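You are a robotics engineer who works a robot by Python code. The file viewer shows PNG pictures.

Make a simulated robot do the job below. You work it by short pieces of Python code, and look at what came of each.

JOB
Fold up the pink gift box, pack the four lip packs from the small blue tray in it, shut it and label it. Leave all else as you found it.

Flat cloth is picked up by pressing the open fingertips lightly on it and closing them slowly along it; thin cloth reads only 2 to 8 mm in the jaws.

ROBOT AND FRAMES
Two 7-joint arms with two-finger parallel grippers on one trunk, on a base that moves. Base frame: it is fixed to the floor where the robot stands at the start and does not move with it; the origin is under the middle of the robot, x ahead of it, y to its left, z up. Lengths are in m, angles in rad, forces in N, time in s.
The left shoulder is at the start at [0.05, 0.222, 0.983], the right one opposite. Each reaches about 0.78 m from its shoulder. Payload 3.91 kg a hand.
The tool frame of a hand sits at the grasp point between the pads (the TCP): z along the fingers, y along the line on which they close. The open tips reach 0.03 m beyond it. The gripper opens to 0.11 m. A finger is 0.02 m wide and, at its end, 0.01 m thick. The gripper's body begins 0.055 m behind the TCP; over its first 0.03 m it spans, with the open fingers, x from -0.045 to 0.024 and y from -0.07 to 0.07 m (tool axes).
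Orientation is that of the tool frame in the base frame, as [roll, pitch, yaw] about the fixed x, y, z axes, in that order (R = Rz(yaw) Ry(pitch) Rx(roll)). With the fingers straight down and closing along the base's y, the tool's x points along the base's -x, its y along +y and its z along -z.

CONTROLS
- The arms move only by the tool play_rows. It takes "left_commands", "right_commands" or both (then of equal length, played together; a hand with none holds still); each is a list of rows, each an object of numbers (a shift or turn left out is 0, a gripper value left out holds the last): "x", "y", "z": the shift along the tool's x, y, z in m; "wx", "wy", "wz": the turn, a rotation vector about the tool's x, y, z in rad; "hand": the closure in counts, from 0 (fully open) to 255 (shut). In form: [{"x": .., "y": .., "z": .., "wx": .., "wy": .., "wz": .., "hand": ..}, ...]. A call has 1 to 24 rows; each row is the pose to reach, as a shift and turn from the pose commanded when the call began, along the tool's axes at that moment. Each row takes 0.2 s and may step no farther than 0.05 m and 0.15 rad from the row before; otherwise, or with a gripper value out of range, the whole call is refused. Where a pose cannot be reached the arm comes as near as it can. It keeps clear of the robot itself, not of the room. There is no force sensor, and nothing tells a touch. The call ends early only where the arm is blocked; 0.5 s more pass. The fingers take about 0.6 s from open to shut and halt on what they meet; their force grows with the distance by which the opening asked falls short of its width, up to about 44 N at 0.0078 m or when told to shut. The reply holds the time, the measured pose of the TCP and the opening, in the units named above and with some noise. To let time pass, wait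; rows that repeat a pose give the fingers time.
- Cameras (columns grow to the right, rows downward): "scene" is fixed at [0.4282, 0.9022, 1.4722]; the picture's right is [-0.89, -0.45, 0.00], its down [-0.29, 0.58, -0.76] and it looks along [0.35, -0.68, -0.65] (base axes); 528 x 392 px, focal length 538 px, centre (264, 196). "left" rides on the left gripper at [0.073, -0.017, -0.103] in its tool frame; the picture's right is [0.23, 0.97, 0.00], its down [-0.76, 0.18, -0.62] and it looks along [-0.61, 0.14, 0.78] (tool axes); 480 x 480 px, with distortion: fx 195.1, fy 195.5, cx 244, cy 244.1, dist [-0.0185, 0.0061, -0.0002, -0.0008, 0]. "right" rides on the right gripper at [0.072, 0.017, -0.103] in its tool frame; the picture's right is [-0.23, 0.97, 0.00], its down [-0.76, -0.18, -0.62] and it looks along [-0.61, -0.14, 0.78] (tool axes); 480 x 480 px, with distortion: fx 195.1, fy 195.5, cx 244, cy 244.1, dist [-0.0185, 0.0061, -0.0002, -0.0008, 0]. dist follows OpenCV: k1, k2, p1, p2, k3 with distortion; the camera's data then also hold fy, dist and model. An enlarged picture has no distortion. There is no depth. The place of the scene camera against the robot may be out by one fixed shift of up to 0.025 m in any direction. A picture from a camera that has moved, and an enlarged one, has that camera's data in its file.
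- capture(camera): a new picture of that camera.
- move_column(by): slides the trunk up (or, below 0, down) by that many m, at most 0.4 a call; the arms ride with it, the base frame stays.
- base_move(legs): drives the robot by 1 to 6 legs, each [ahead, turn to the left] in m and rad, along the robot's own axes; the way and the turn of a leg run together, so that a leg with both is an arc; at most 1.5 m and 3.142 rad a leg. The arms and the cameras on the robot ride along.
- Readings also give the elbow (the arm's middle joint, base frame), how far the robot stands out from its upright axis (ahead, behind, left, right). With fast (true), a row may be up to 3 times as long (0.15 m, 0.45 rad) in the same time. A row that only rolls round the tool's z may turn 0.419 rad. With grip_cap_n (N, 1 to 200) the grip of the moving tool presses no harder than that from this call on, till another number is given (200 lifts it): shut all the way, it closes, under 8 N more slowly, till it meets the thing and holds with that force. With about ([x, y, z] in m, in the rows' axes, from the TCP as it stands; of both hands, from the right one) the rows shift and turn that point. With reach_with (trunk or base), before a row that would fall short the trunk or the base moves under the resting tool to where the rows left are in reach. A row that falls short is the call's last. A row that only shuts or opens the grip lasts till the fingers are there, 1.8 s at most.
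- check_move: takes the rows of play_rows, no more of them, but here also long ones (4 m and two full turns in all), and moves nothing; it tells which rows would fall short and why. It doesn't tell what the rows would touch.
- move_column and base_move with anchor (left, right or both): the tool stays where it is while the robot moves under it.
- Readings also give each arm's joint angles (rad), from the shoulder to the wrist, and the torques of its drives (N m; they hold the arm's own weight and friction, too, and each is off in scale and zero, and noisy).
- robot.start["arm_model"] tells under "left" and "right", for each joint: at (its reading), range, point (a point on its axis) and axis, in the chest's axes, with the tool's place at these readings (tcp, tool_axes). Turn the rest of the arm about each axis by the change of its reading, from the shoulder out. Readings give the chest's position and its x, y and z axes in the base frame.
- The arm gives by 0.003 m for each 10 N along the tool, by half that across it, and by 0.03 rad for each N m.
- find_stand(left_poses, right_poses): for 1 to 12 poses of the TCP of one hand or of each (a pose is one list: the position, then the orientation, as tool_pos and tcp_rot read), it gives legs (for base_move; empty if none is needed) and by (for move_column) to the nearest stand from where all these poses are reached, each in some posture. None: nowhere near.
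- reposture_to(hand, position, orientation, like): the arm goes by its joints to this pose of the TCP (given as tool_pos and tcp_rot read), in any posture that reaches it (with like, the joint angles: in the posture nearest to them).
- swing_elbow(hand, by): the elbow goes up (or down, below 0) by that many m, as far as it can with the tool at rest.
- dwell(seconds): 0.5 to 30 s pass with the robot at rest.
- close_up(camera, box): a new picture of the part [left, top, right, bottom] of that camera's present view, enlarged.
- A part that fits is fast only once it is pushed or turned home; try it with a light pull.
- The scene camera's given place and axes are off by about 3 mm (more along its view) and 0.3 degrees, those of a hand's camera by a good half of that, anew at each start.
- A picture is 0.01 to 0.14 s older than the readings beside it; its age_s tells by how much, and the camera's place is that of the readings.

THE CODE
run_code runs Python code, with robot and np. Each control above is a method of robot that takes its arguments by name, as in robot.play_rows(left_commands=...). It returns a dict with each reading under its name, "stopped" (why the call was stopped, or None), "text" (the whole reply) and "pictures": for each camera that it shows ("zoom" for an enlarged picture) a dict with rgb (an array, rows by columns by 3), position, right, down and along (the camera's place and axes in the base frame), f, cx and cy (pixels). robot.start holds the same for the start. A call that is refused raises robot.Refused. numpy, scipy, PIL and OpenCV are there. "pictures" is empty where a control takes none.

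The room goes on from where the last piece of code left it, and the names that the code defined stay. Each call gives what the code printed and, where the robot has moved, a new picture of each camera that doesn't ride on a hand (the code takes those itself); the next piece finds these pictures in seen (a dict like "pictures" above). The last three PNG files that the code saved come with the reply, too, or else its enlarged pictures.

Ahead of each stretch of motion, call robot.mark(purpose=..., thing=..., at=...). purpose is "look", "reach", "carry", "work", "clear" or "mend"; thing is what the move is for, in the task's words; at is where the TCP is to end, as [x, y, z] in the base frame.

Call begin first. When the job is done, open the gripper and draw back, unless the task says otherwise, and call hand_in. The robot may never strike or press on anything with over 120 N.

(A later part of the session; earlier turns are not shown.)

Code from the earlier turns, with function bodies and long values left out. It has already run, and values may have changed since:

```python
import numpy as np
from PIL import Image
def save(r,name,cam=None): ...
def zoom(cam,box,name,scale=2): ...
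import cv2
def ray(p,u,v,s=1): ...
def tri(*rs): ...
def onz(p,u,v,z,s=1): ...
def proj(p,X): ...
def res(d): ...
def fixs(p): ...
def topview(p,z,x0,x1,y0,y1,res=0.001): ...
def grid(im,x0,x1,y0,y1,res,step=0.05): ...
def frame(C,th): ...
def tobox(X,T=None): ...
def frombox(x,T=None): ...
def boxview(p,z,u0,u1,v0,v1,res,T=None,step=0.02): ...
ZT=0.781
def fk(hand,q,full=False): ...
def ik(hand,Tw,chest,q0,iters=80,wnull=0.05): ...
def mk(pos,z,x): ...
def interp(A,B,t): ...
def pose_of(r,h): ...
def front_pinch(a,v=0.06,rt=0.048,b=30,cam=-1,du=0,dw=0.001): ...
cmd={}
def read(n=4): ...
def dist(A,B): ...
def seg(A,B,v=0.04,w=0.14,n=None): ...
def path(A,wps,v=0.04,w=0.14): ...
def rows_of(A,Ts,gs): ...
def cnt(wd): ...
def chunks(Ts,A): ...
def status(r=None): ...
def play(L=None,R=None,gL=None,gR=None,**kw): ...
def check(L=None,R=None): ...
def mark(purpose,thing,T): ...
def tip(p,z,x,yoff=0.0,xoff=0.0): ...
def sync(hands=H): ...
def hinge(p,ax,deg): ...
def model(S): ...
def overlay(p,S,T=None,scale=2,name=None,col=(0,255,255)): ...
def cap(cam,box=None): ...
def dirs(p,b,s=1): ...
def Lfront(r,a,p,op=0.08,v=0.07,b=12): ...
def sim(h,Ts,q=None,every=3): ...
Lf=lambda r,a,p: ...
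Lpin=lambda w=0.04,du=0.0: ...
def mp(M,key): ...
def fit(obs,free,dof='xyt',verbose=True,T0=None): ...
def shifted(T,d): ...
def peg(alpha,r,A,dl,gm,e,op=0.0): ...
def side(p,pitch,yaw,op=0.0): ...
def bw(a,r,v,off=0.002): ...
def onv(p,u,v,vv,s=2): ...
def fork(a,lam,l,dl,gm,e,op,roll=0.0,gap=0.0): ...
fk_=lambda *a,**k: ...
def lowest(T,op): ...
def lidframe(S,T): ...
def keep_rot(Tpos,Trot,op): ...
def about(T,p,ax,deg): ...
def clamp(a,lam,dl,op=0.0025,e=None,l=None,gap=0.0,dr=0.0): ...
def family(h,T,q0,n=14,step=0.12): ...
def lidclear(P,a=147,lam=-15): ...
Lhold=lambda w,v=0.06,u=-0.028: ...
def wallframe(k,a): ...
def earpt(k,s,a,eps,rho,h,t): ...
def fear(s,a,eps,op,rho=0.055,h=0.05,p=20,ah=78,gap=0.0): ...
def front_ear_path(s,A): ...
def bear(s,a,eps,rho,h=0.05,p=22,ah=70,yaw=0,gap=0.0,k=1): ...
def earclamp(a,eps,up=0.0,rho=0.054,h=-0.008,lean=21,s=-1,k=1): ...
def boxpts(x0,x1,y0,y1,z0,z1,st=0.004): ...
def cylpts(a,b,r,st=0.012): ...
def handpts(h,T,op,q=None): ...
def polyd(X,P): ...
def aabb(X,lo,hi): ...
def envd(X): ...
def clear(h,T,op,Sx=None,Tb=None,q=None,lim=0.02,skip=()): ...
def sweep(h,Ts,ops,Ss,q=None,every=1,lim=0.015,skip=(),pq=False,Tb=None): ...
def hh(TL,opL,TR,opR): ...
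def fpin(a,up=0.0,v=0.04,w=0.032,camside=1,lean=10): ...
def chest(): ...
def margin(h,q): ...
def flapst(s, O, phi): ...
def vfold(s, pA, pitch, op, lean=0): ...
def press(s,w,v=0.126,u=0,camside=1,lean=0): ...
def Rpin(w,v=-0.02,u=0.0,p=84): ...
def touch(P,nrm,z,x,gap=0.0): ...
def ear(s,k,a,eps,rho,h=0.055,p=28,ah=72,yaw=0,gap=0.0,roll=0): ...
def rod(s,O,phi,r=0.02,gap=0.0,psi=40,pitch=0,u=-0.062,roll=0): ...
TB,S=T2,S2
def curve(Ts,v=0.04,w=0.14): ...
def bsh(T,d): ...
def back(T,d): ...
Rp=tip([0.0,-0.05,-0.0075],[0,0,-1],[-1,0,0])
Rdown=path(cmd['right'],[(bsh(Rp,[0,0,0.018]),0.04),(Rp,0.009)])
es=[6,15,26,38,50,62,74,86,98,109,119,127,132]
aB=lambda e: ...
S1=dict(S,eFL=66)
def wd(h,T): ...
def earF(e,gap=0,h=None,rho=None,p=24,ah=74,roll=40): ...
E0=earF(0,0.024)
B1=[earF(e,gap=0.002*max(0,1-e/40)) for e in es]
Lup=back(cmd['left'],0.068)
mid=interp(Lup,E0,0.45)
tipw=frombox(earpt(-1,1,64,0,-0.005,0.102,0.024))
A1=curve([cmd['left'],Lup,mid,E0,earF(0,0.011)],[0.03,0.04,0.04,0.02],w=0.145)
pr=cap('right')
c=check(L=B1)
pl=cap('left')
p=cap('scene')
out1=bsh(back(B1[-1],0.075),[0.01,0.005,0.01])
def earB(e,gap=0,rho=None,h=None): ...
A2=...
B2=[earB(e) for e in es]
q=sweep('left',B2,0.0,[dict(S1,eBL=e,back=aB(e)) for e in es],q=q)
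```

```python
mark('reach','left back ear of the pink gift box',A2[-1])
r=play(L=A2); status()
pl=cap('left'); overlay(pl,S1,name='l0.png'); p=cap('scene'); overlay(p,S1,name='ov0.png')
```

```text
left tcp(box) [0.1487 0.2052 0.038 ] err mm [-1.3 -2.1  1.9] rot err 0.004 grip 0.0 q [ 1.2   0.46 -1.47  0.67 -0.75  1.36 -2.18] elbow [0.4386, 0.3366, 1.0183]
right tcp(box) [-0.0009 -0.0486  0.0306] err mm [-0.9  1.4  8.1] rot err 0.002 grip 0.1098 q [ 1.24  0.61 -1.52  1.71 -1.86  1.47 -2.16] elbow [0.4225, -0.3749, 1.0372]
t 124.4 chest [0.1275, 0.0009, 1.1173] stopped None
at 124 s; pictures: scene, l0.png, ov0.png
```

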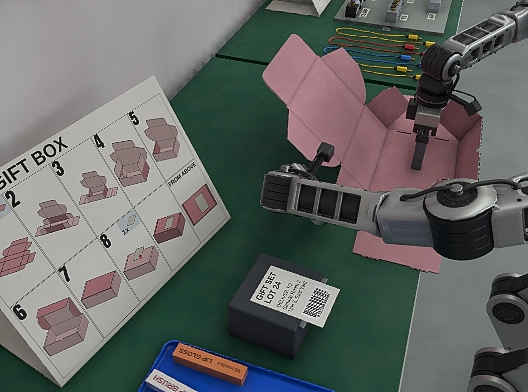

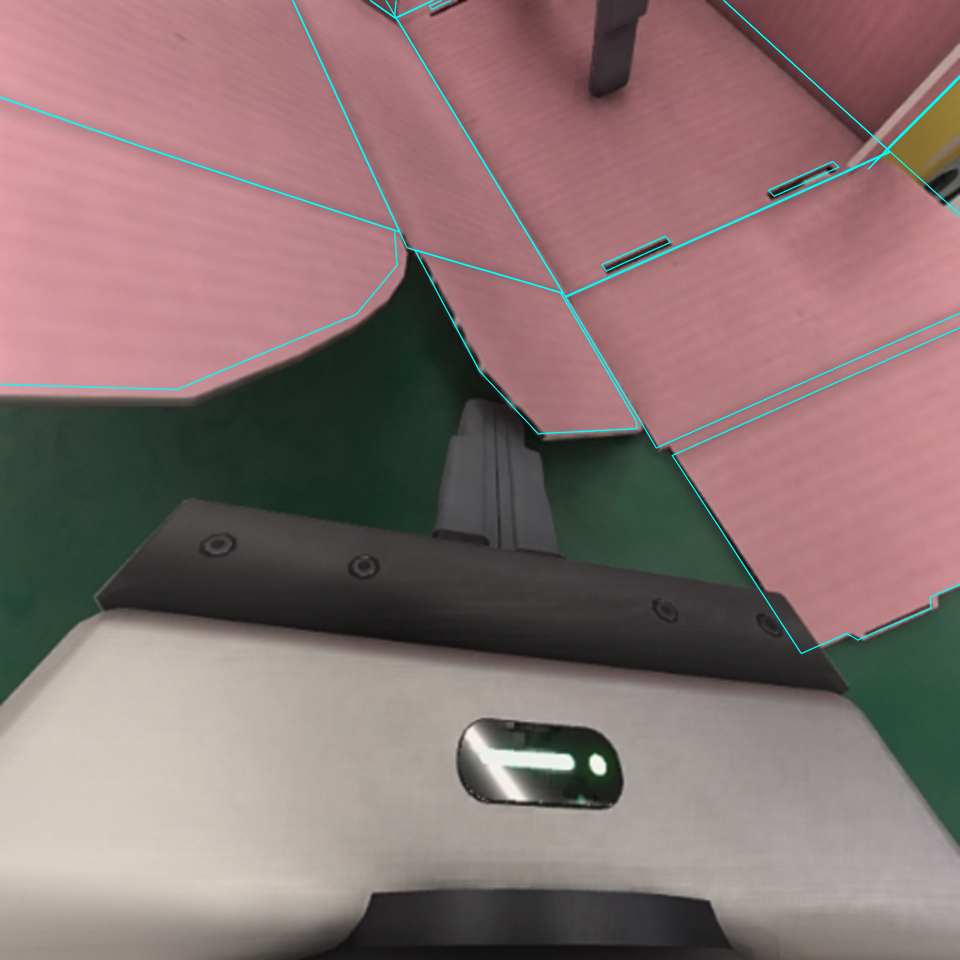

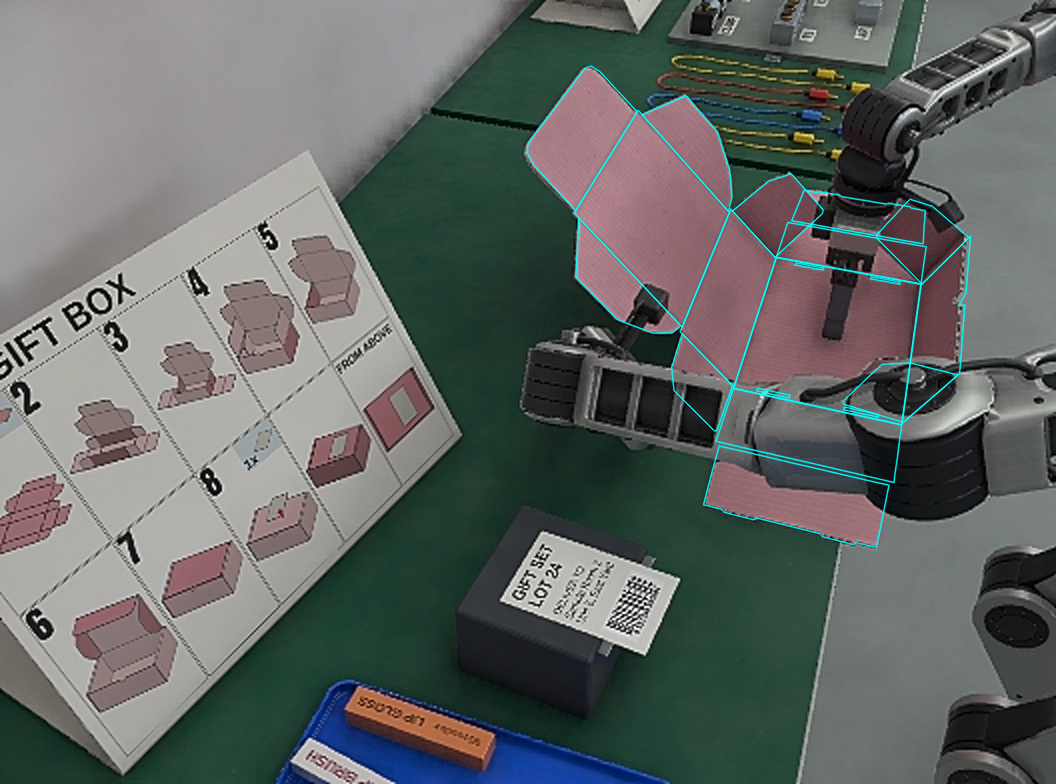

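```python
mark('work','left back ear of the pink gift box',B2[-1])
r=play(L=B2); status()
S2=dict(S1,eBL=132,back=51)
pl=cap('left'); overlay(pl,S2,name='l0.png'); p=cap('scene'); overlay(p,S2,name='ov0.png'); pr=cap('right'); overlay(pr,S2,name='r0.png')
```

```text
left tcp(box) [0.0739 0.1242 0.075 ] err mm [-1.8 -0.6  0.3] rot err 0.001 grip 0.0 q [ 1.38  0.78 -1.87  1.74 -1.18  0.2  -1.25] elbow [0.3992, 0.4203, 1.071]
right tcp(box) [-0.0008 -0.0487  0.0306] err mm [-0.8  1.3  8.1] rot err 0.002 grip 0.1098 q [ 1.24  0.61 -1.52  1.71 -1.86  1.46 -2.16] elbow [0.4227, -0.3755, 1.0385]
t 127.2 chest [0.1286, 0.0014, 1.1207] stopped None
at 127 s; pictures: scene, l0.png, ov0.png, r0.png
```

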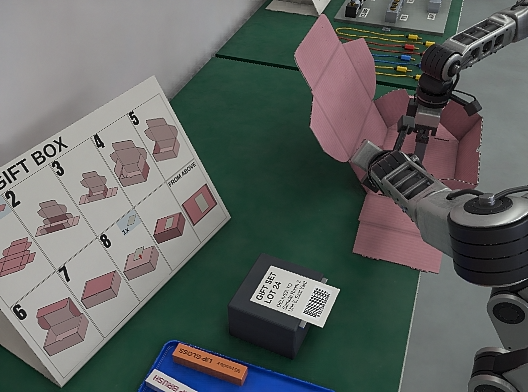

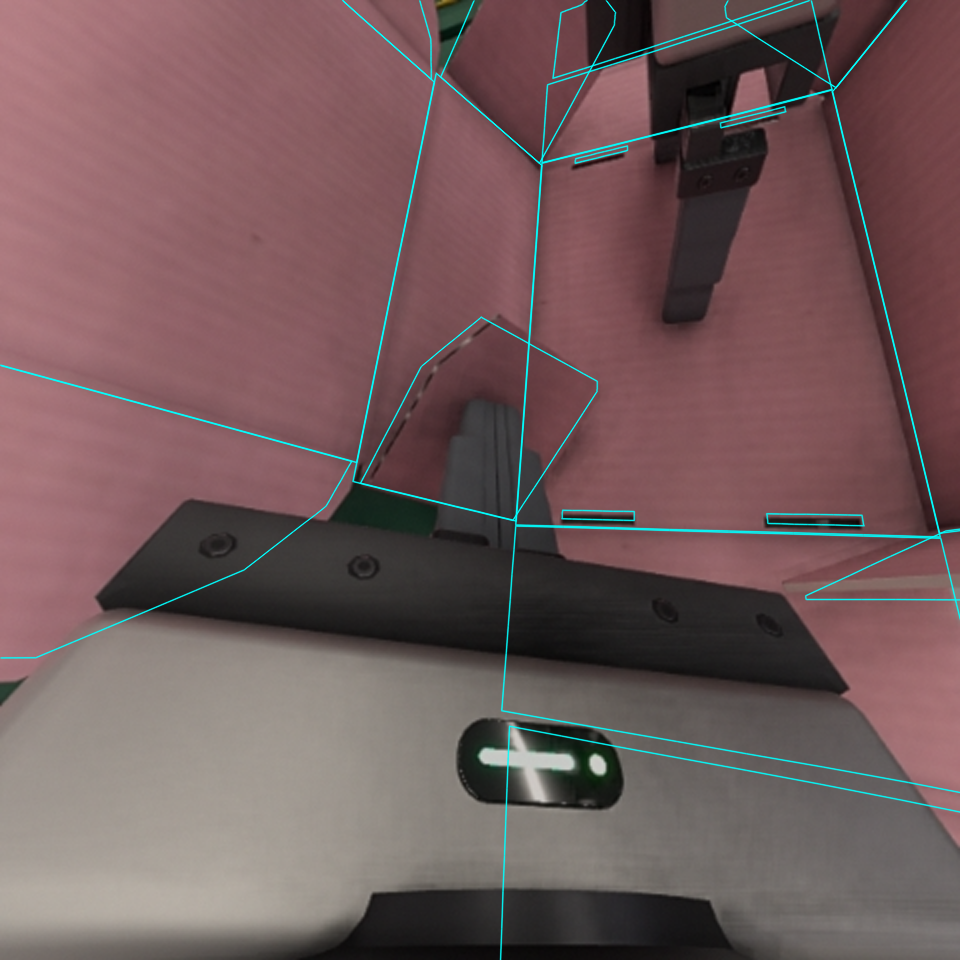

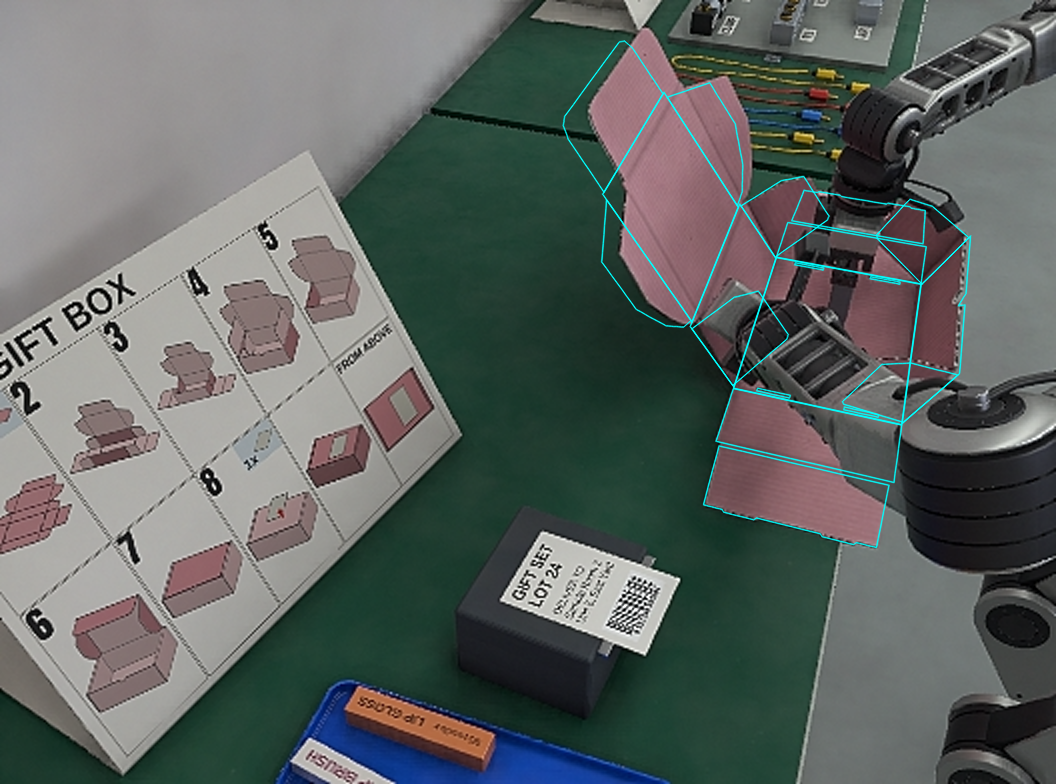

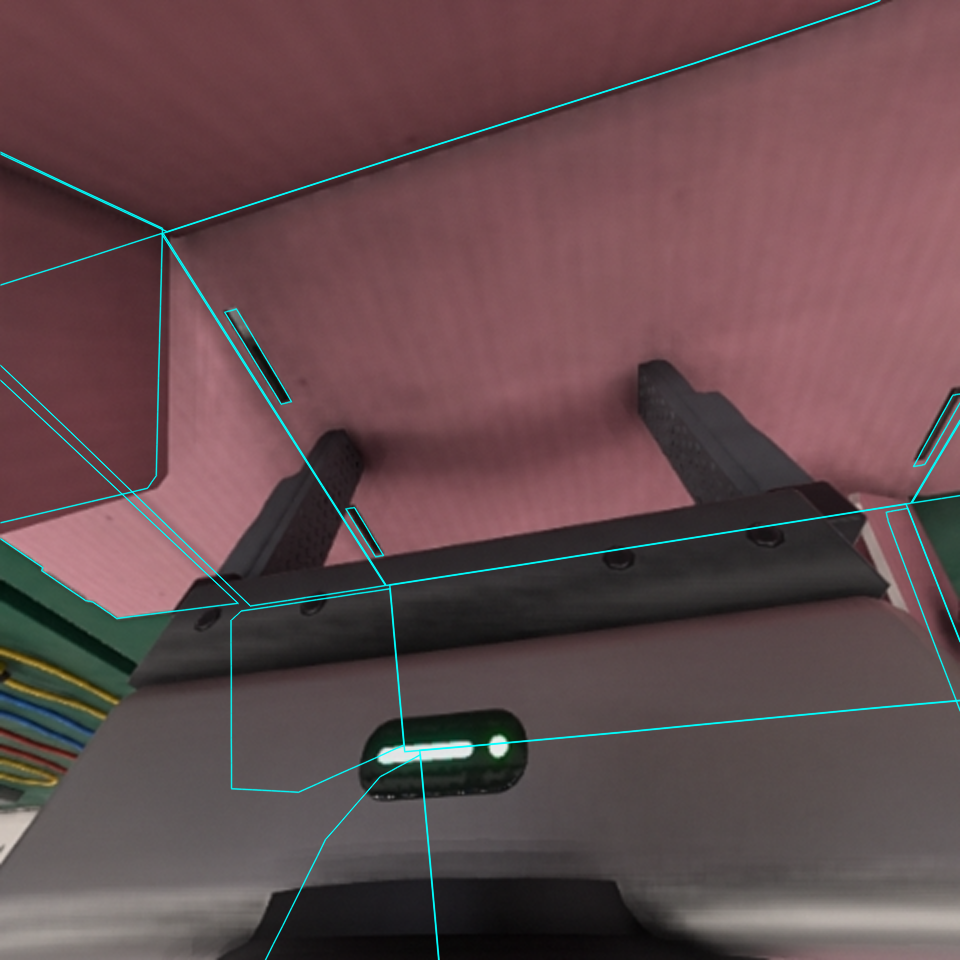

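```python
z1=fixs(zoom('scene',[385,245,455,315],'z1.png',2)); print(z1['rgb'].shape)
z2=zoom('right',[0,230,120,350],'z2.png',2)
for v in (0.235,-0.235):
    us=np.linspace(-0.1,0,1001); X=frombox(np.c_[us,0*us+v,0*us]); e=X[:,0]-(0.505-0.127*(X[:,1]+0.02)); print(v,us[np.argmin(abs(e))])
def linepic(p,pts_list,name,scale=2):
    im=cv2.resize(p['rgb'],None,fx=scale,fy=scale,interpolation=cv2.INTER_CUBIC)
    for P,col in pts_list:
        uv=(proj(p,P)+0.5)*scale-0.5
        for a in uv: cv2.circle(im,tuple(np.round(a).astype(int)),1,col,-1)
    Image.fromarray(im).save(name)
vs=np.linspace(0.2,0.5,40)
linepic(z1,[(frombox(np.c_[0*vs+u,vs,0*vs-0.002]),c) for u,c in ((-0.04,(255,255,0)),(-0.05,(0,255,255)),(-0.06,(255,0,0)))],'z1.png')
```

```text
(392, 528, 3)
0.235 -0.046700000000000005
-0.235 -0.0475
at 127 s; pictures: z2.png, z1.png
```

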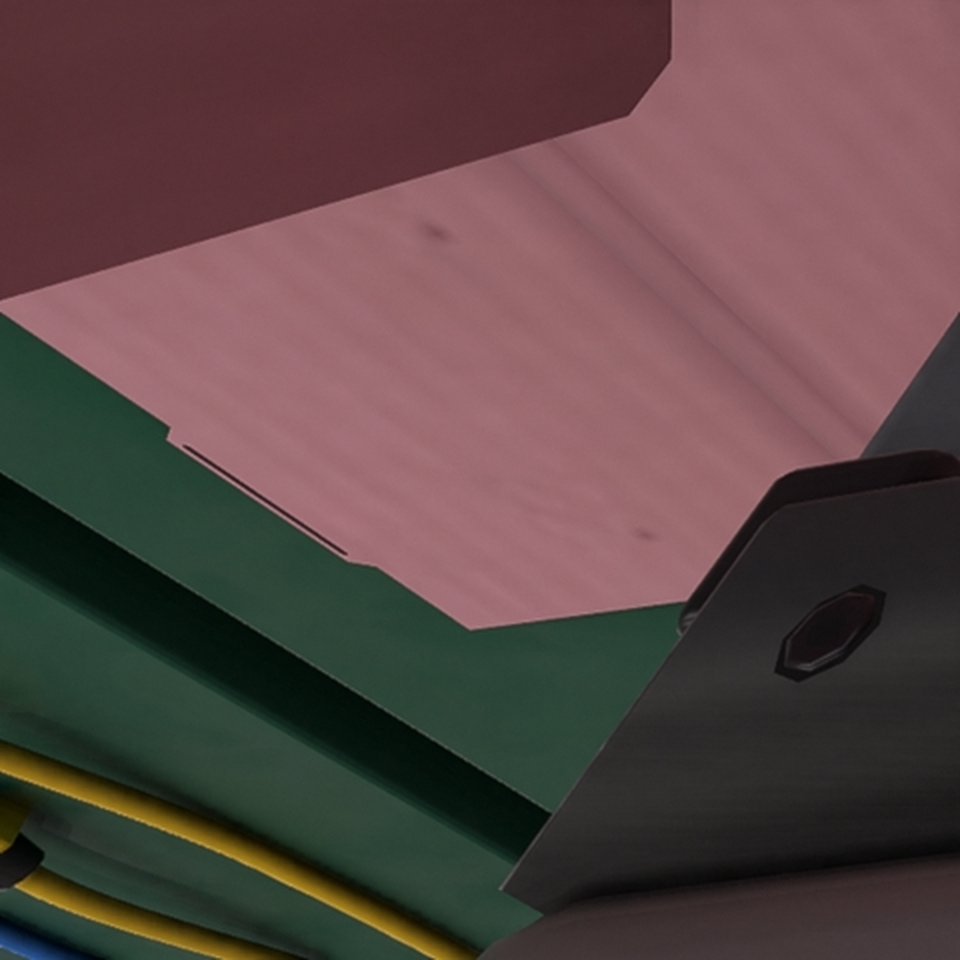

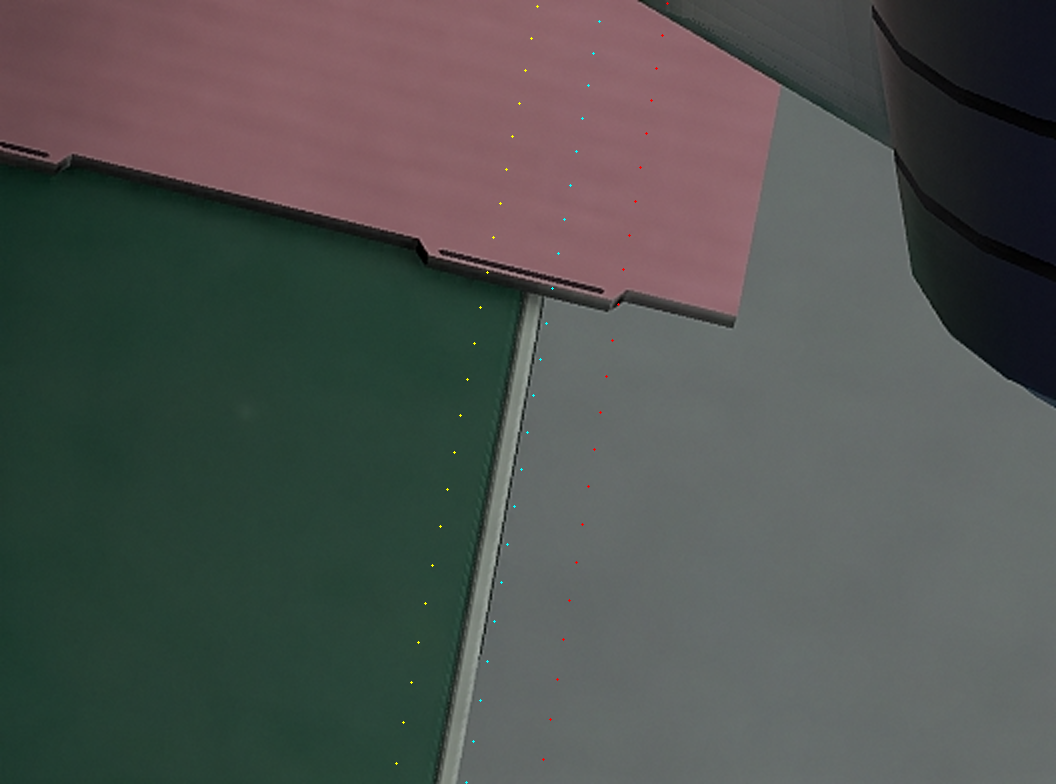

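```python
def envd(X):
    e=(X[:,0]-(0.503-0.127*(X[:,1]+0.02)))*0.992
    o={'table':aabb(np.c_[e,X[:,1],X[:,2]],[0,-2,0.6],[1,2,ZT]),'printer':np.minimum(aabb(X,[.592,.355,.78],[.713,.481,.855]),aabb(X,[.565,.375,.85],[.6,.456,.856]))}
    o['board']=aabb(np.c_[X[:,0]-0.093*(X[:,1]-0.242)-0.3*(X[:,2]-ZT),X[:,1],X[:,2]],[.8375,.242,.78],[1.0,.67,1.1])
    return o
def rodO(s,O,gap=0.0,u=None,r=0.014,roll=40,psi=None,pitch=None):
    f=np.clip((O-12)/70,0,1); psi=psi if psi is not None else 38+20*f; pitch=pitch if pitch is not None else 22*f; u=u if u is not None else -0.0655+0.014*np.clip((O-10)/35,0,1)
    _,O_=flapst(s,O,0); ps,pt=np.radians([psi,pitch]); z=np.array([np.cos(ps)*np.cos(pt),-s*np.sin(ps)*np.cos(pt),-np.sin(pt)])
    x=np.array([-np.sin(ps),-s*np.cos(ps),0]); y=np.cross(z,x); y*=np.sign(y[2]); rl=np.radians(roll)
    return touch(O_(r,0.002,u),O_(0,-1)-O_(0,0),z,x*np.cos(rl)+y*np.sin(rl),gap)
S3=dict(S,eFL=70,eBL=68,back=44)
o1=bsh(back(cmd['left'],0.045),[0,0.004,-0.002]); o2=bsh(back(cmd['left'],0.085),[-0.01,0.02,-0.01])
w1=rodO(1,0,-0.05,u=-0.10,r=0.0,psi=55,pitch=12)
A3=curve([cmd['left'],o1,o2,w1,rodO(1,0,-0.005,u=-0.113,r=0.006),rodO(1,0,0.014,u=-0.098),rodO(1,0,0.012)],[0.018,0.03,0.04,0.03,0.02,0.018])
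Os=[2,9,18,28,39,50,61,72,82,91,97,99]
B3=[rodO(1,o) for o in Os]
q=sweep('left',A3,0.0,S3,lim=0.02)
q=sweep('left',B3,0.0,[dict(S3,oL=o,eFL=max(70,o),eBL=max(68,o)) for o in Os],q=q)
check(L=A3); check(L=A3+B3)
Lp=tip([0.0,0.05,-0.0075],[0,0,-1],[-1,0,0])
S4=dict(S3,oL=47)
for nm,ws in (('a',[rodO(1,66,u=-0.06,psi=58,pitch=22),rodO(1,56,u=-0.105,r=0.004,psi=58,pitch=22),tip([-0.115,0.165,0.125],dirs(45,35),[-0.8,-0.3,0.5]),tip([-0.03,0.08,0.135],dirs(80,12),[-1,0,0]),bsh(Lp,[0,0,0.085]),bsh(Lp,[0,0,0.018])]),):
    C3=curve([B3[-1]]+ws,[0.02,0.025,0.04,0.04,0.04,0.04])
    sweep('left',C3,[0]*10+[0.08]*(len(C3)-10),S4,q=q)
    check(L=A3[1::3]+B3[::3]+C3)
```

```text
left 16 rows; q min [ 0.4   0.82 -2.13  1.76 -1.65 -1.2  -1.82] max [ 1.43  1.31 -1.72  2.31 -1.07  0.35 -1.26] end [ 0.45  0.9  -1.8   1.87 -1.6  -1.11 -1.73]
    {'f+:eBL': (np.float64(0.0), 0), 'f+:table': (np.float64(12.0), 15), 'f-:eBL': (np.float64(0.0), 2), 'f-:iL': (np.float64(10.3), 15), 'f-:oL': (np.float64(8.8), 15), 'f-:table': (np.float64(8.1), 15)}
left 12 rows; q min [ 0.46  0.93 -1.96  1.93 -1.59 -1.09 -2.43] max [ 1.14  1.16 -1.76  2.35 -0.52 -0.51 -1.77] end [ 1.14  1.01 -1.96  2.35 -0.52 -0.6  -2.42]
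    {'body:iL': (np.float64(12.7), 4), 'f+:eFL': (np.float64(1.1), 11), 'f+:iL': (np.float64(13.2), 8), 'f+:oL': (np.float64(2.0), 10), 'f+:table': (np.float64(9.1), 2), 'f-:eFL': (np.float64(3.6), 11), 'f-:iL': (np.float64(1.2), 2), 'f-:oL': (np.float64(0.3), 0), 'f-:table': (np.float64(8.1), 0)}
every row is in reach
every row is in reach
  ik 4 [0.017 0.037] [ 0.99  1.26 -2.    2.5  -0.64 -0.61 -2.6 ]
  ik 5 [0.084 0.189] [ 1.16  1.25 -2.05  2.5  -0.34 -0.8  -2.89]
  ik 6 [0.139 0.326] [ 1.4   1.17 -2.13  2.5  -0.11 -1.05 -2.99]
  ik 7 [0.144 0.35 ] [ 1.64  1.02 -2.21  2.5   0.08 -1.16 -2.99]
  ik 8 [0.126 0.301] [ 1.86  0.87 -2.26  2.5   0.27 -1.09 -2.99]
  ik 9 [0.096 0.222] [ 2.06  0.7  -2.32  2.5   0.43 -0.95 -2.97]
  ik 10 [0.057 0.127] [ 2.26  0.5  -2.4   2.5   0.53 -0.75 -2.94]
  ik 11 [0.011 0.024] [ 2.43  0.3  -2.49  2.5   0.57 -0.51 -2.9 ]
  ik 12 [0.002 0.005] [ 2.56  0.1  -2.56  2.42  0.56 -0.27 -2.85]
  ik 13 [0.023 0.057] [ 2.64 -0.06 -2.56  2.3   0.46 -0.05 -2.76]
  ik 14 [0.033 0.079] [ 2.66 -0.17 -2.56  2.17  0.22  0.12 -2.56]
  ik 15 [0.027 0.062] [ 2.62 -0.21 -2.56  2.04 -0.09  0.27 -2.34]
  ik 16 [0.006 0.013] [ 2.47 -0.21 -2.56  1.83 -0.36  0.5  -2.14]
left 20 rows; q min [ 0.91 -0.23 -2.56  1.45 -0.89 -1.16 -2.99] max [ 2.66  1.27 -1.93  2.5   0.57  0.78 -1.85] end [ 1.93 -0.18 -2.45  1.45 -0.89  0.78 -1.85]
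    {'body:iL': (np.float64(0.2), 0), 'f+:eFL': (np.float64(0.0), 0), 'f+:floor': (np.float64(10.5), 19), 'f+:iL': (np.float64(0.0), 0), 'f+:oL': (np.float64(0.0), 1), 'f+:table': (np.float64(12.5), 19), 'f-:eFL': (np.float64(0.0), 0), 'f-:floor': (np.float64(10.5), 19), 'f-:iL': (np.float64(0.0), 0), 'f-:oL': (np.float64(0.0), 2), 'f-:table': (np.float64(12.5), 19)}
left hand would fall short: row 12, 13, 14, 15, 16, 17, 18, 19, 20, 21, 22, 23, 24 (row 12: joint 4 at its end (1 is at the shoulder); short by 0.006 m and 0.035 rad; another posture of the arm reaches the last pose; with reach_with the robot looks for a place from which the rows are in reach)
at 127 s; pictures: scene
```

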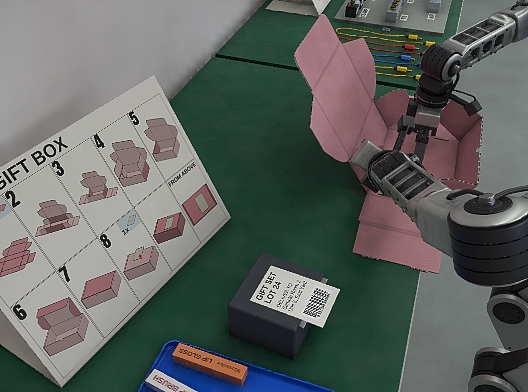

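```python
def rodO(s,O,gap=0.0,u=None,r=0.014,roll=40,psi=None,pitch=None):
    f=np.clip((O-12)/85,0,1); psi=psi if psi is not None else 38+42*f; pitch=pitch if pitch is not None else 18*f; u=u if u is not None else -0.0655+0.02*np.clip((O-10)/45,0,1)
    _,O_=flapst(s,O,0); ps,pt=np.radians([psi,pitch]); z=np.array([np.cos(ps)*np.cos(pt),-s*np.sin(ps)*np.cos(pt),-np.sin(pt)])
    x=np.array([-np.sin(ps),-s*np.cos(ps),0]); y=np.cross(z,x); y*=np.sign(y[2]); rl=np.radians(roll)
    return touch(O_(r,0.002,u),O_(0,-1)-O_(0,0),z,x*np.cos(rl)+y*np.sin(rl),gap)
def sidep(s,p,pitch,psi=90,roll=0):
    ps,pt,rl=np.radians([psi,pitch,roll]); z=np.array([np.cos(ps)*np.cos(pt),-s*np.sin(ps)*np.cos(pt),-np.sin(pt)])
    x=np.array([-np.sin(ps),-s*np.cos(ps),0]); y=np.cross(z,x); y*=np.sign(y[2]) if abs(y[2])>1e-6 else -s*np.sign(y[1])
    return tip(p,z,x*np.cos(rl)+y*np.sin(rl))
B3=[rodO(1,o) for o in Os]
q=sweep('left',A3,0.0,S3,lim=0.02)
q=sweep('left',B3,0.0,[dict(S3,oL=o,eFL=max(70,o),eBL=max(68,o)) for o in Os],q=q)
print([round(max(dist(a,b)[i] for a,b in zip(B3[:-1],B3[1:])),3) for i in (0,1)])
Lp=tip([0.0,0.05,-0.0075],[0,0,-1],[-1,0,0])
ws=[rodO(1,70,psi=82,pitch=18,u=-0.045),sidep(1,[-0.045,0.225,0.068],20,84,36),sidep(1,[-0.04,0.272,0.105],28,88,28),sidep(1,[-0.03,0.255,0.165],44,90,16),sidep(1,[-0.01,0.15,0.165],70,90,4),bsh(Lp,[0,0.005,0.115]),bsh(Lp,[0,0,0.02])]
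C3=curve([B3[-1]]+ws,[0.02,0.03,0.04,0.04,0.045,0.045,0.04])
sweep('left',C3[5:],[0]*8+[0.08]*(len(C3)-13),S4,q=q); print(len(C3))
check(L=A3[1::3]+B3[::3]+C3)
```

```text
left 16 rows; q min [ 0.4   0.82 -2.13  1.76 -1.65 -1.2  -1.82] max [ 1.43  1.31 -1.72  2.31 -1.07  0.35 -1.26] end [ 0.45  0.9  -1.8   1.87 -1.6  -1.11 -1.73]
    {'f+:eBL': (np.float64(0.0), 0), 'f+:table': (np.float64(12.0), 15), 'f-:eBL': (np.float64(0.0), 2), 'f-:iL': (np.float64(10.3), 15), 'f-:oL': (np.float64(8.8), 15), 'f-:table': (np.float64(8.1), 15)}
left 12 rows; q min [ 0.46  0.93 -2.07  1.93 -2.15 -1.09 -1.78] max [ 1.33  1.17 -1.78  2.16 -1.57 -0.19 -0.82] end [ 1.31  1.01 -2.05  2.1  -2.14 -0.19 -0.82]
    {'body:iL': (np.float64(10.7), 4), 'f+:eFL': (np.float64(1.9), 11), 'f+:iL': (np.float64(13.1), 11), 'f+:oL': (np.float64(2.1), 11), 'f+:table': (np.float64(8.5), 2), 'f-:eFL': (np.float64(2.2), 11), 'f-:iL': (np.float64(1.5), 2), 'f-:oL': (np.float64(0.3), 0), 'f-:table': (np.float64(8.1), 0)}
[np.float64(0.017), np.float64(0.103)]
  ik 0 [0.109 0.268] [ 2.09  1.3  -2.56  2.03 -2.85 -0.63 -0.02]
  ik 1 [0.162 0.607] [ 2.27  1.44 -2.56  1.98 -2.85 -0.84  0.27]
  ik 2 [0.196 0.79 ] [ 2.43  1.47 -2.56  1.97 -2.85 -0.97  0.44]
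  ik 3 [0.23  0.869] [ 2.62  1.44 -2.56  1.99 -2.85 -1.07  0.54]
  ik 4 [0.264 0.862] [ 2.79  1.35 -2.56  2.05 -2.85 -1.09  0.56]
  ik 5 [0.262 0.584] [ 2.92  0.97 -2.56  2.25 -2.85 -0.84  0.38]
  ik 6 [0.173 0.384] [ 2.74  0.51 -2.56  2.23 -2.85 -0.54  0.11]
  ik 7 [0.137 0.301] [ 2.67  0.3  -2.56  2.14 -2.85 -0.52  0.17]
  ik 8 [0.115 0.248] [ 2.64  0.1  -2.56  2.04 -2.85 -0.54  0.25]
  ik 9 [0.101 0.213] [ 2.61 -0.11 -2.56  1.91 -2.85 -0.61  0.36]
  ik 10 [0.098 0.206] [ 2.55 -0.31 -2.56  1.74 -2.85 -0.69  0.48]
  ik 11 [0.106 0.281] [ 2.48 -0.39 -2.56  1.58 -2.85 -0.79  0.58]
  ik 12 [0.114 0.331] [ 2.42 -0.39 -2.56  1.54 -2.85 -0.77  0.6 ]
  ik 13 [0.125 0.373] [ 2.34 -0.39 -2.56  1.52 -2.85 -0.72  0.6 ]
  ik 14 [0.141 0.425] [ 2.24 -0.39 -2.56  1.49 -2.85 -0.66  0.6 ]
left 15 rows; q min [ 2.09 -0.39 -2.56  1.49 -2.85 -1.09 -0.02] max [ 2.92  1.47 -2.56  2.25 -2.85 -0.52  0.6 ] end [ 2.24 -0.39 -2.56  1.49 -2.85 -0.66  0.6 ]
    {'f+:floor': (np.float64(12.5), 14), 'f+:table': (np.float64(14.5), 14), 'f-:floor': (np.float64(12.5), 14), 'f-:table': (np.float64(14.5), 14)}
20
left hand would fall short: row 13, 14, 15, 16, 17, 18, 19, 20, 21, 22, 23, 24 (row 13: joint 3, 5 at its end (1 is at the shoulder); short by 0.056 m and 0.227 rad; another posture of the arm reaches the last pose; with reach_with the robot looks for a place from which the rows are in reach)
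at 127 s; pictures: scene
```

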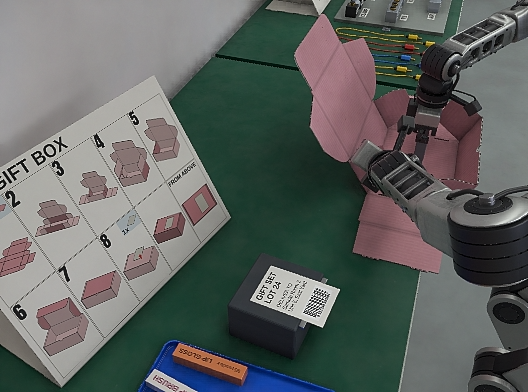

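```python
def mkB3(pe):
    return [rodO(1,o,psi=38+(pe-38)*np.clip((o-12)/85,0,1)) for o in Os]
def mkC3(pe,p2):
    ws=[rodO(1,70,psi=pe,pitch=18,u=-0.045),sidep(1,[-0.045,0.225,0.068],20,pe,36),sidep(1,[-0.04,0.272,0.105],28,p2,28),sidep(1,[-0.02,0.255,0.165],44,p2+5,16),sidep(1,[0.0,0.15,0.165],70,85,4),bsh(Lp,[0,0.005,0.115]),bsh(Lp,[0,0,0.02])]
    return curve([mkB3(pe)[-1]]+ws,[0.02,0.03,0.04,0.04,0.045,0.045,0.04])
for pe,p2 in ((72,72),(66,66),(60,60),(66,55),(60,50)):
    B3=mkB3(pe); C3=mkC3(pe,p2); print(pe,p2,len(C3),round(min(wd('left',T) for T in C3),3))
    check(L=A3[2::4]+[A3[-1]]+B3[3::4]+C3[:16])
```

```text
72 72 18 0.283
every row is in reach
66 66 20 0.266
every row is in reach
60 60 19 0.247
every row is in reach
66 55 20 0.233
every row is in reach
60 50 21 0.219
every row is in reach
at 127 s; pictures: scene
```

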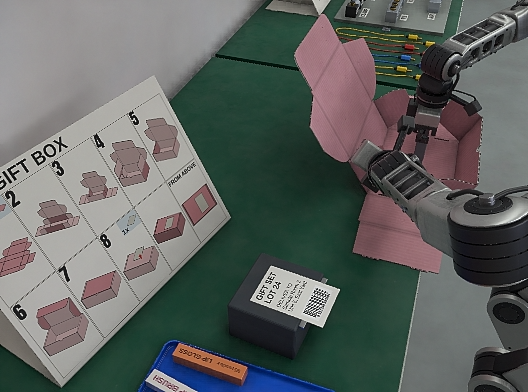

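```python
B3=mkB3(66); C3=mkC3(66,66)
sweep('left',B3,0.0,[dict(S3,oL=o,eFL=max(70,o),eBL=max(68,o)) for o in Os],q=sweep('left',A3,0.0,S3))
mark('reach','left side flap of the pink gift box',A3[-1])
r=play(L=A3); status()
pl=cap('left'); overlay(pl,S3,name='l0.png'); p=cap('scene'); overlay(p,S3,name='ov0.png')
check(L=B3)
```

```text
left 16 rows; q min [ 0.4   0.82 -2.13  1.76 -1.65 -1.2  -1.82] max [ 1.43  1.31 -1.72  2.31 -1.07  0.35 -1.26] end [ 0.45  0.9  -1.8   1.87 -1.6  -1.11 -1.73]
    {'f+:eBL': (np.float64(0.0), 0), 'f+:table': (np.float64(12.0), 15), 'f-:eBL': (np.float64(0.0), 2), 'f-:iL': (np.float64(10.3), 15), 'f-:oL': (np.float64(8.8), 15), 'f-:table': (np.float64(8.1), 15)}
left 12 rows; q min [ 0.46  0.93 -1.87  1.93 -1.59 -1.09 -2.21] max [ 1.08  1.15 -1.75  2.26 -0.81 -0.31 -1.77] end [ 1.08  1.05 -1.87  2.24 -0.81 -0.32 -2.21]
    {'body:iL': (np.float64(14.5), 4), 'f+:eFL': (np.float64(1.9), 11), 'f+:iL': (np.float64(13.2), 11), 'f+:oL': (np.float64(2.0), 10), 'f+:table': (np.float64(8.6), 2), 'f-:eFL': (np.float64(3.8), 11), 'f-:iL': (np.float64(1.4), 2), 'f-:oL': (np.float64(0.3), 0), 'f-:table': (np.float64(8.1), 0)}
left tcp(box) [-0.0919  0.2155 -0.0272] err mm [-2.7 -1.2  0.9] rot err 0.005 grip 0.0 q [ 0.63  0.86 -2.04  1.87 -1.52 -1.23 -1.73] elbow [0.2975, 0.4374, 0.9494]
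right tcp(box) [-0.0008 -0.0487  0.0306] err mm [-0.8  1.3  8.1] rot err 0.002 grip 0.1098 q [ 1.24  0.61 -1.52  1.71 -1.86  1.46 -2.16] elbow [0.4227, -0.3755, 1.0385]
t 131.3 chest [0.1286, 0.0014, 1.1209] stopped None
every row is in reach
at 131 s; pictures: scene, l0.png, ov0.png
```

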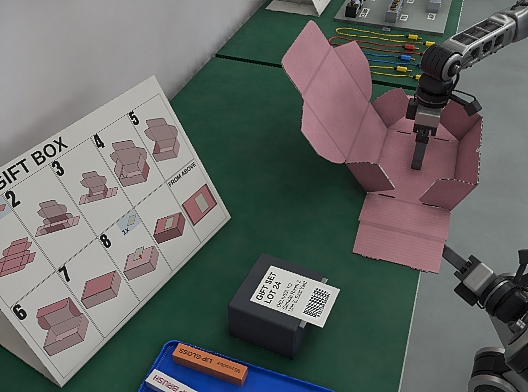

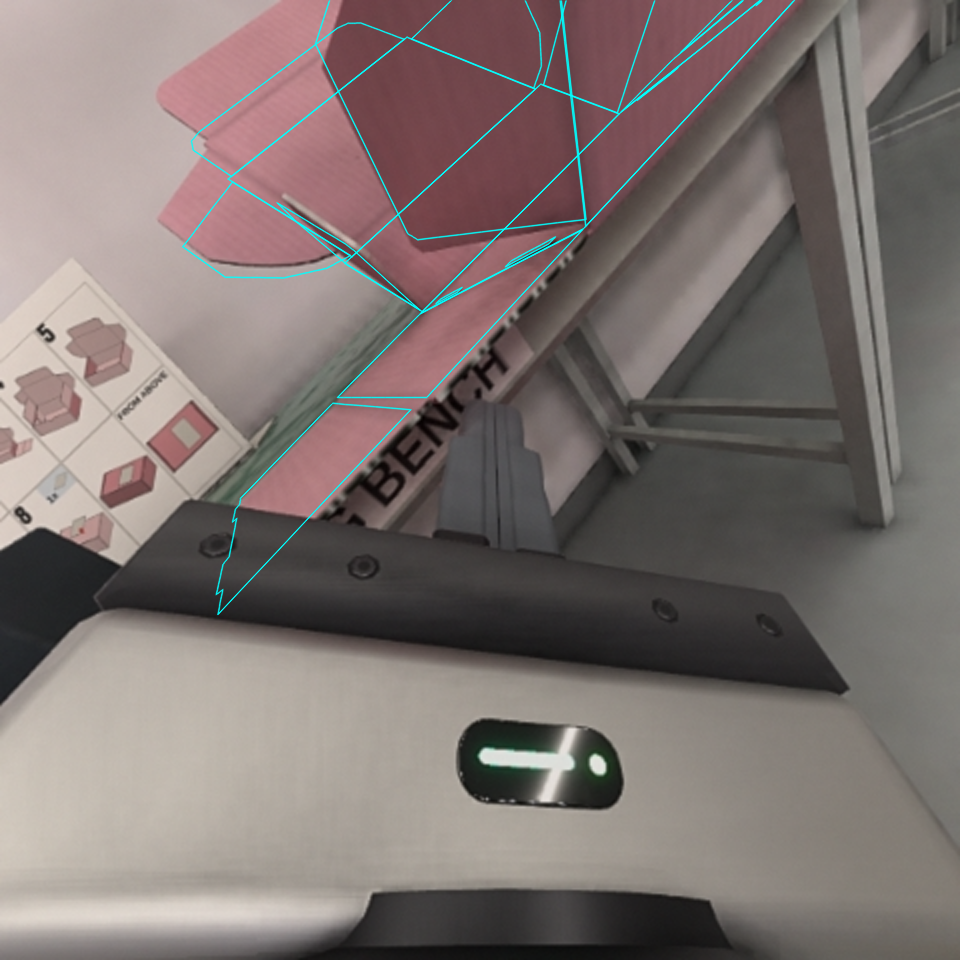

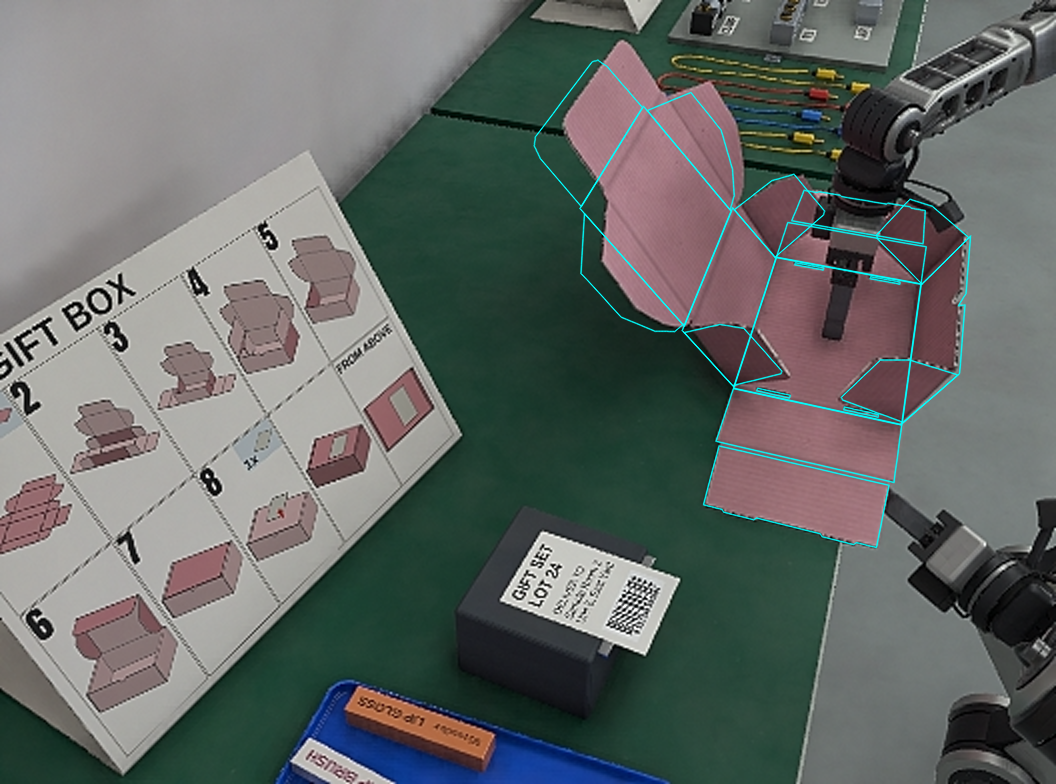

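```python
B3=[bsh(T,[0.0015,0,0]) for T in B3]
mark('work','left side flap of the pink gift box',B3[-1])
r=play(L=B3); status()
S3.update(back=51); S5=dict(S3,oL=99,eFL=105,eBL=100)
pl=cap('left'); overlay(pl,S5,name='l0.png'); p=cap('scene'); overlay(p,S5,name='ov0.png')
check(L=C3)
```

```text
left tcp(box) [-0.0563  0.151   0.0794] err mm [-0.7 -0.1  0.1] rot err 0.009 grip 0.0 q [ 1.24  1.02 -2.05  2.24 -0.92 -0.38 -2.04] elbow [0.3383, 0.4685, 1.0576]
right tcp(box) [-0.0006 -0.0486  0.0306] err mm [-0.6  1.4  8.1] rot err 0.004 grip 0.1098 q [ 1.24  0.61 -1.52  1.71 -1.86  1.46 -2.16] elbow [0.4227, -0.3755, 1.0385]
t 134.0 chest [0.1281, 0.0005, 1.1219] stopped None
every row is in reach
at 134 s; pictures: scene, l0.png, ov0.png
```

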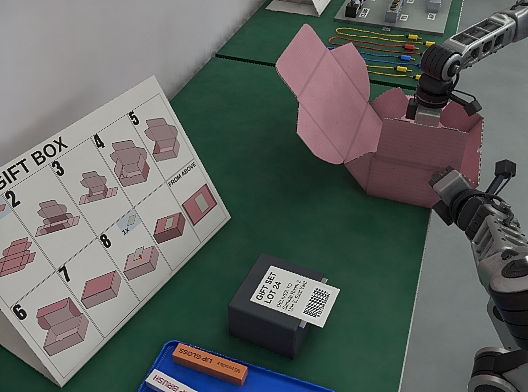

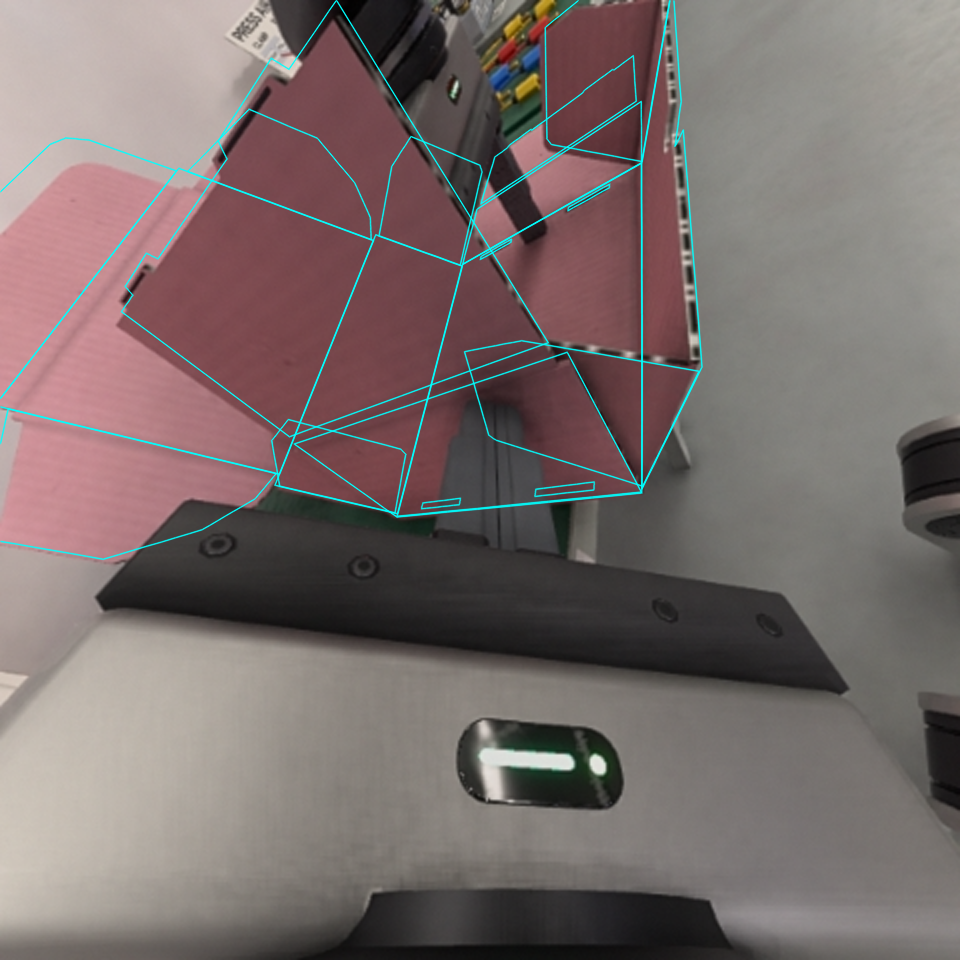

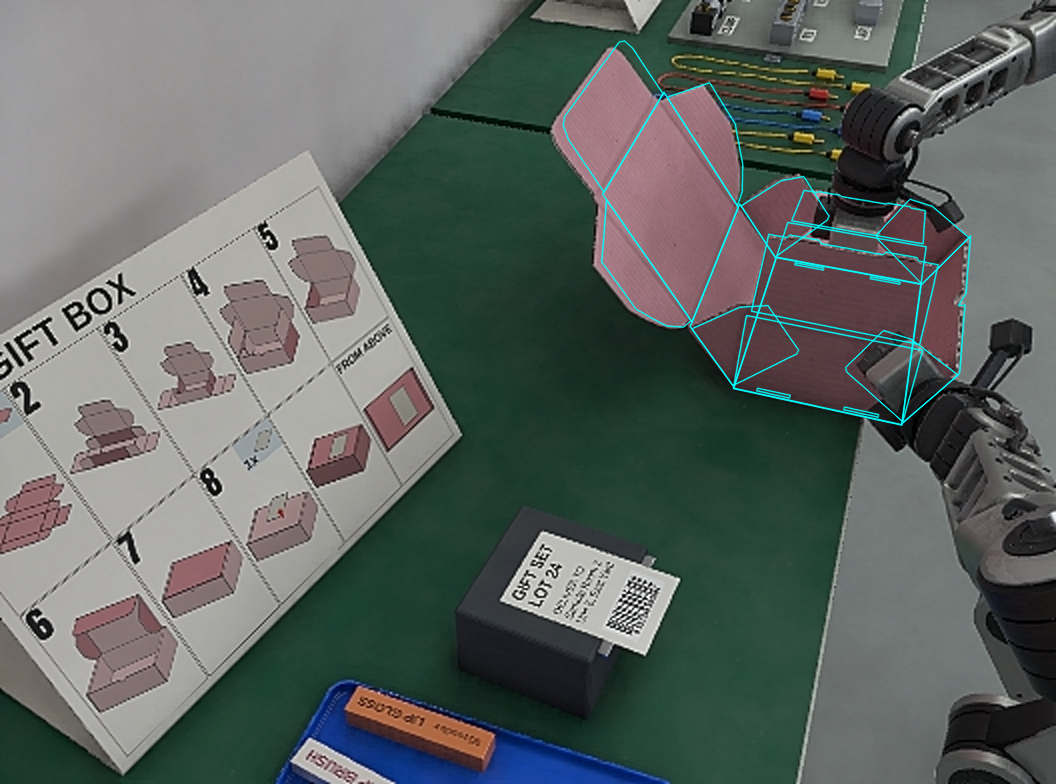

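```python
S4=dict(S3,oL=47,back=49,front=65)
Rup=bsh(Rp,[0,0,0.122])
w0=sidep(-1,[-0.03,-0.185,0.115],55,70,12)
w1=rodO(-1,0,-0.05,u=-0.10,r=0.0,psi=52,pitch=14)
A4=curve([cmd['right'],bsh(Rp,[0,0,0.03]),bsh(Rp,[0,-0.01,0.12]),w0,w1,rodO(-1,0,-0.005,u=-0.113,r=0.006),rodO(-1,0,0.014,u=-0.098),rodO(-1,0,0.012)],[0.02,0.04,0.045,0.04,0.03,0.02,0.018])
opsR=[0.11]*3+[0.05]+[0.0]*(len(A4)-4)
q=sweep('right',A4,opsR,S4,skip=('floor',))
B4=[rodO(-1,o,psi=38+(60-38)*np.clip((o-12)/85,0,1)) for o in Os]
q=sweep('right',B4,0.0,[dict(S4,oR=o,eFR=max(65,o),eBR=max(62,o)) for o in Os],q=q)
Ph=press(-1,0.125,0.155,0.02)
ws=[rodO(-1,70,psi=60,pitch=18,u=-0.045),sidep(-1,[-0.045,-0.225,0.068],20,60,36),sidep(-1,[-0.04,-0.272,0.105],28,56,40)]
wm=interp(ws[-1],Ph,0.4); wm[:3,3]=frombox([-0.02,-0.25,0.168])-0.03*wm[:3,2]; wn=interp(ws[-1],Ph,0.8); wn[:3,3]=frombox([0.005,-0.18,0.155])-0.03*wn[:3,2]
C4=curve([B4[-1]]+ws+[wm,wn,Ph],[0.02,0.03,0.04,0.04,0.04,0.03])
sweep('right',C4[5:],[0]*6+[0.11]*(len(C4)-11),dict(S4,oR=47),q=q)
print(len(C3),len(A4),len(C4))
check(R=A4); check(R=A4[2::4]+[A4[-1]]+B4[3::4]+C4[::2]+[C4[-1]])
nL=len(C3); 
Lrows=C3+path(C3[-1],[(Lp,0.0095)]); Rrows=[cmd['right']]*7+A4
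print([round(hh(Lrows[min(i,len(Lrows)-1)],0.08 if i>12 else 0,Rrows[i],0.11 if i<11 else 0),3) for i in range(6,len(Rrows),2)])
sweep('left',Lrows[5:],[0]*8+[0.08]*(len(Lrows)-13),S4,skip=('floor',))
```

```text
ik 15 [0.    0.078] [ 0.86  1.57 -1.51  1.77 -0.14  0.79 -2.99]
  ik 16 [0.   0.26] [ 0.74  1.55 -1.51  1.74  0.09  0.82 -2.99]
  ik 17 [0.    0.401] [ 0.52  1.52 -1.41  1.7   0.29  0.87 -2.99]
  ik 18 [0.    0.603] [ 0.19  1.46 -1.17  1.67  0.47  0.93 -2.99]
  ik 19 [0.001 0.595] [-0.39  1.26 -0.54  1.61  0.36  0.93 -2.99]
right 24 rows; q min [-0.54  0.45 -1.53  1.44 -1.84  0.79 -2.99] max [ 1.52  1.57  0.24  1.86  0.47  1.59 -2.13] end [-0.32  0.45  0.24  1.44 -0.87  1.11 -2.81]
    {'f+:iR': (np.float64(10.3), 23), 'f+:oR': (np.float64(8.8), 23), 'f+:table': (np.float64(7.4), 23), 'f-:table': (np.float64(10.8), 0)}
right 12 rows; q min [-0.33  0.39  0.18  1.5  -1.34  1.12 -2.74] max [-0.14  0.62  0.37  1.85 -0.94  1.26 -2.11] end [-0.14  0.61  0.18  1.85 -1.34  1.25 -2.11]
    {'f+:eFR': (np.float64(4.4), 11), 'f+:iR': (np.float64(1.4), 2), 'f+:oR': (np.float64(0.3), 0), 'f+:table': (np.float64(7.4), 1), 'f-:eFR': (np.float64(1.8), 11), 'f-:iR': (np.float64(13.3), 11), 'f-:oR': (np.float64(2.0), 9), 'f-:table': (np.float64(8.0), 2)}
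right 9 rows; q min [-0.01  0.78 -1.08  1.6  -1.79  1.43 -2.06] max [ 1.23  1.19  0.31  1.85 -1.26  1.84 -0.89] end [ 1.23  0.78 -1.08  1.67 -1.79  1.84 -0.89]
    {}
20 24 14
right hand would fall short: row 16, 17, 18, 19, 20, 21, 22, 23, 24 (row 16: joint 7 at its end (1 is at the shoulder); short by 0.005 m and 0.035 rad; another posture of the arm reaches the last pose; with reach_with the robot looks for a place from which the rows are in reach)
every row is in reach
[np.float64(0.245), np.float64(0.228), np.float64(0.203), np.float64(0.211), np.float64(0.191), np.float64(0.17), np.float64(0.175), np.float64(0.188), np.float64(0.201), np.float64(0.212), np.float64(0.221), np.float64(0.209), np.float64(0.196)]
left 18 rows; q min [ 1.12  0.11 -1.79  1.42 -1.69  0.22 -2.53] max [ 1.6   1.61 -1.37  2.33 -0.62  1.49 -1.6 ] end [ 1.41  0.11 -1.79  1.42 -1.69  1.31 -1.67]
    {'f+:table': (np.float64(-5.5), 17), 'f-:table': (np.float64(-5.5), 17)}
at 134 s; pictures: scene
```

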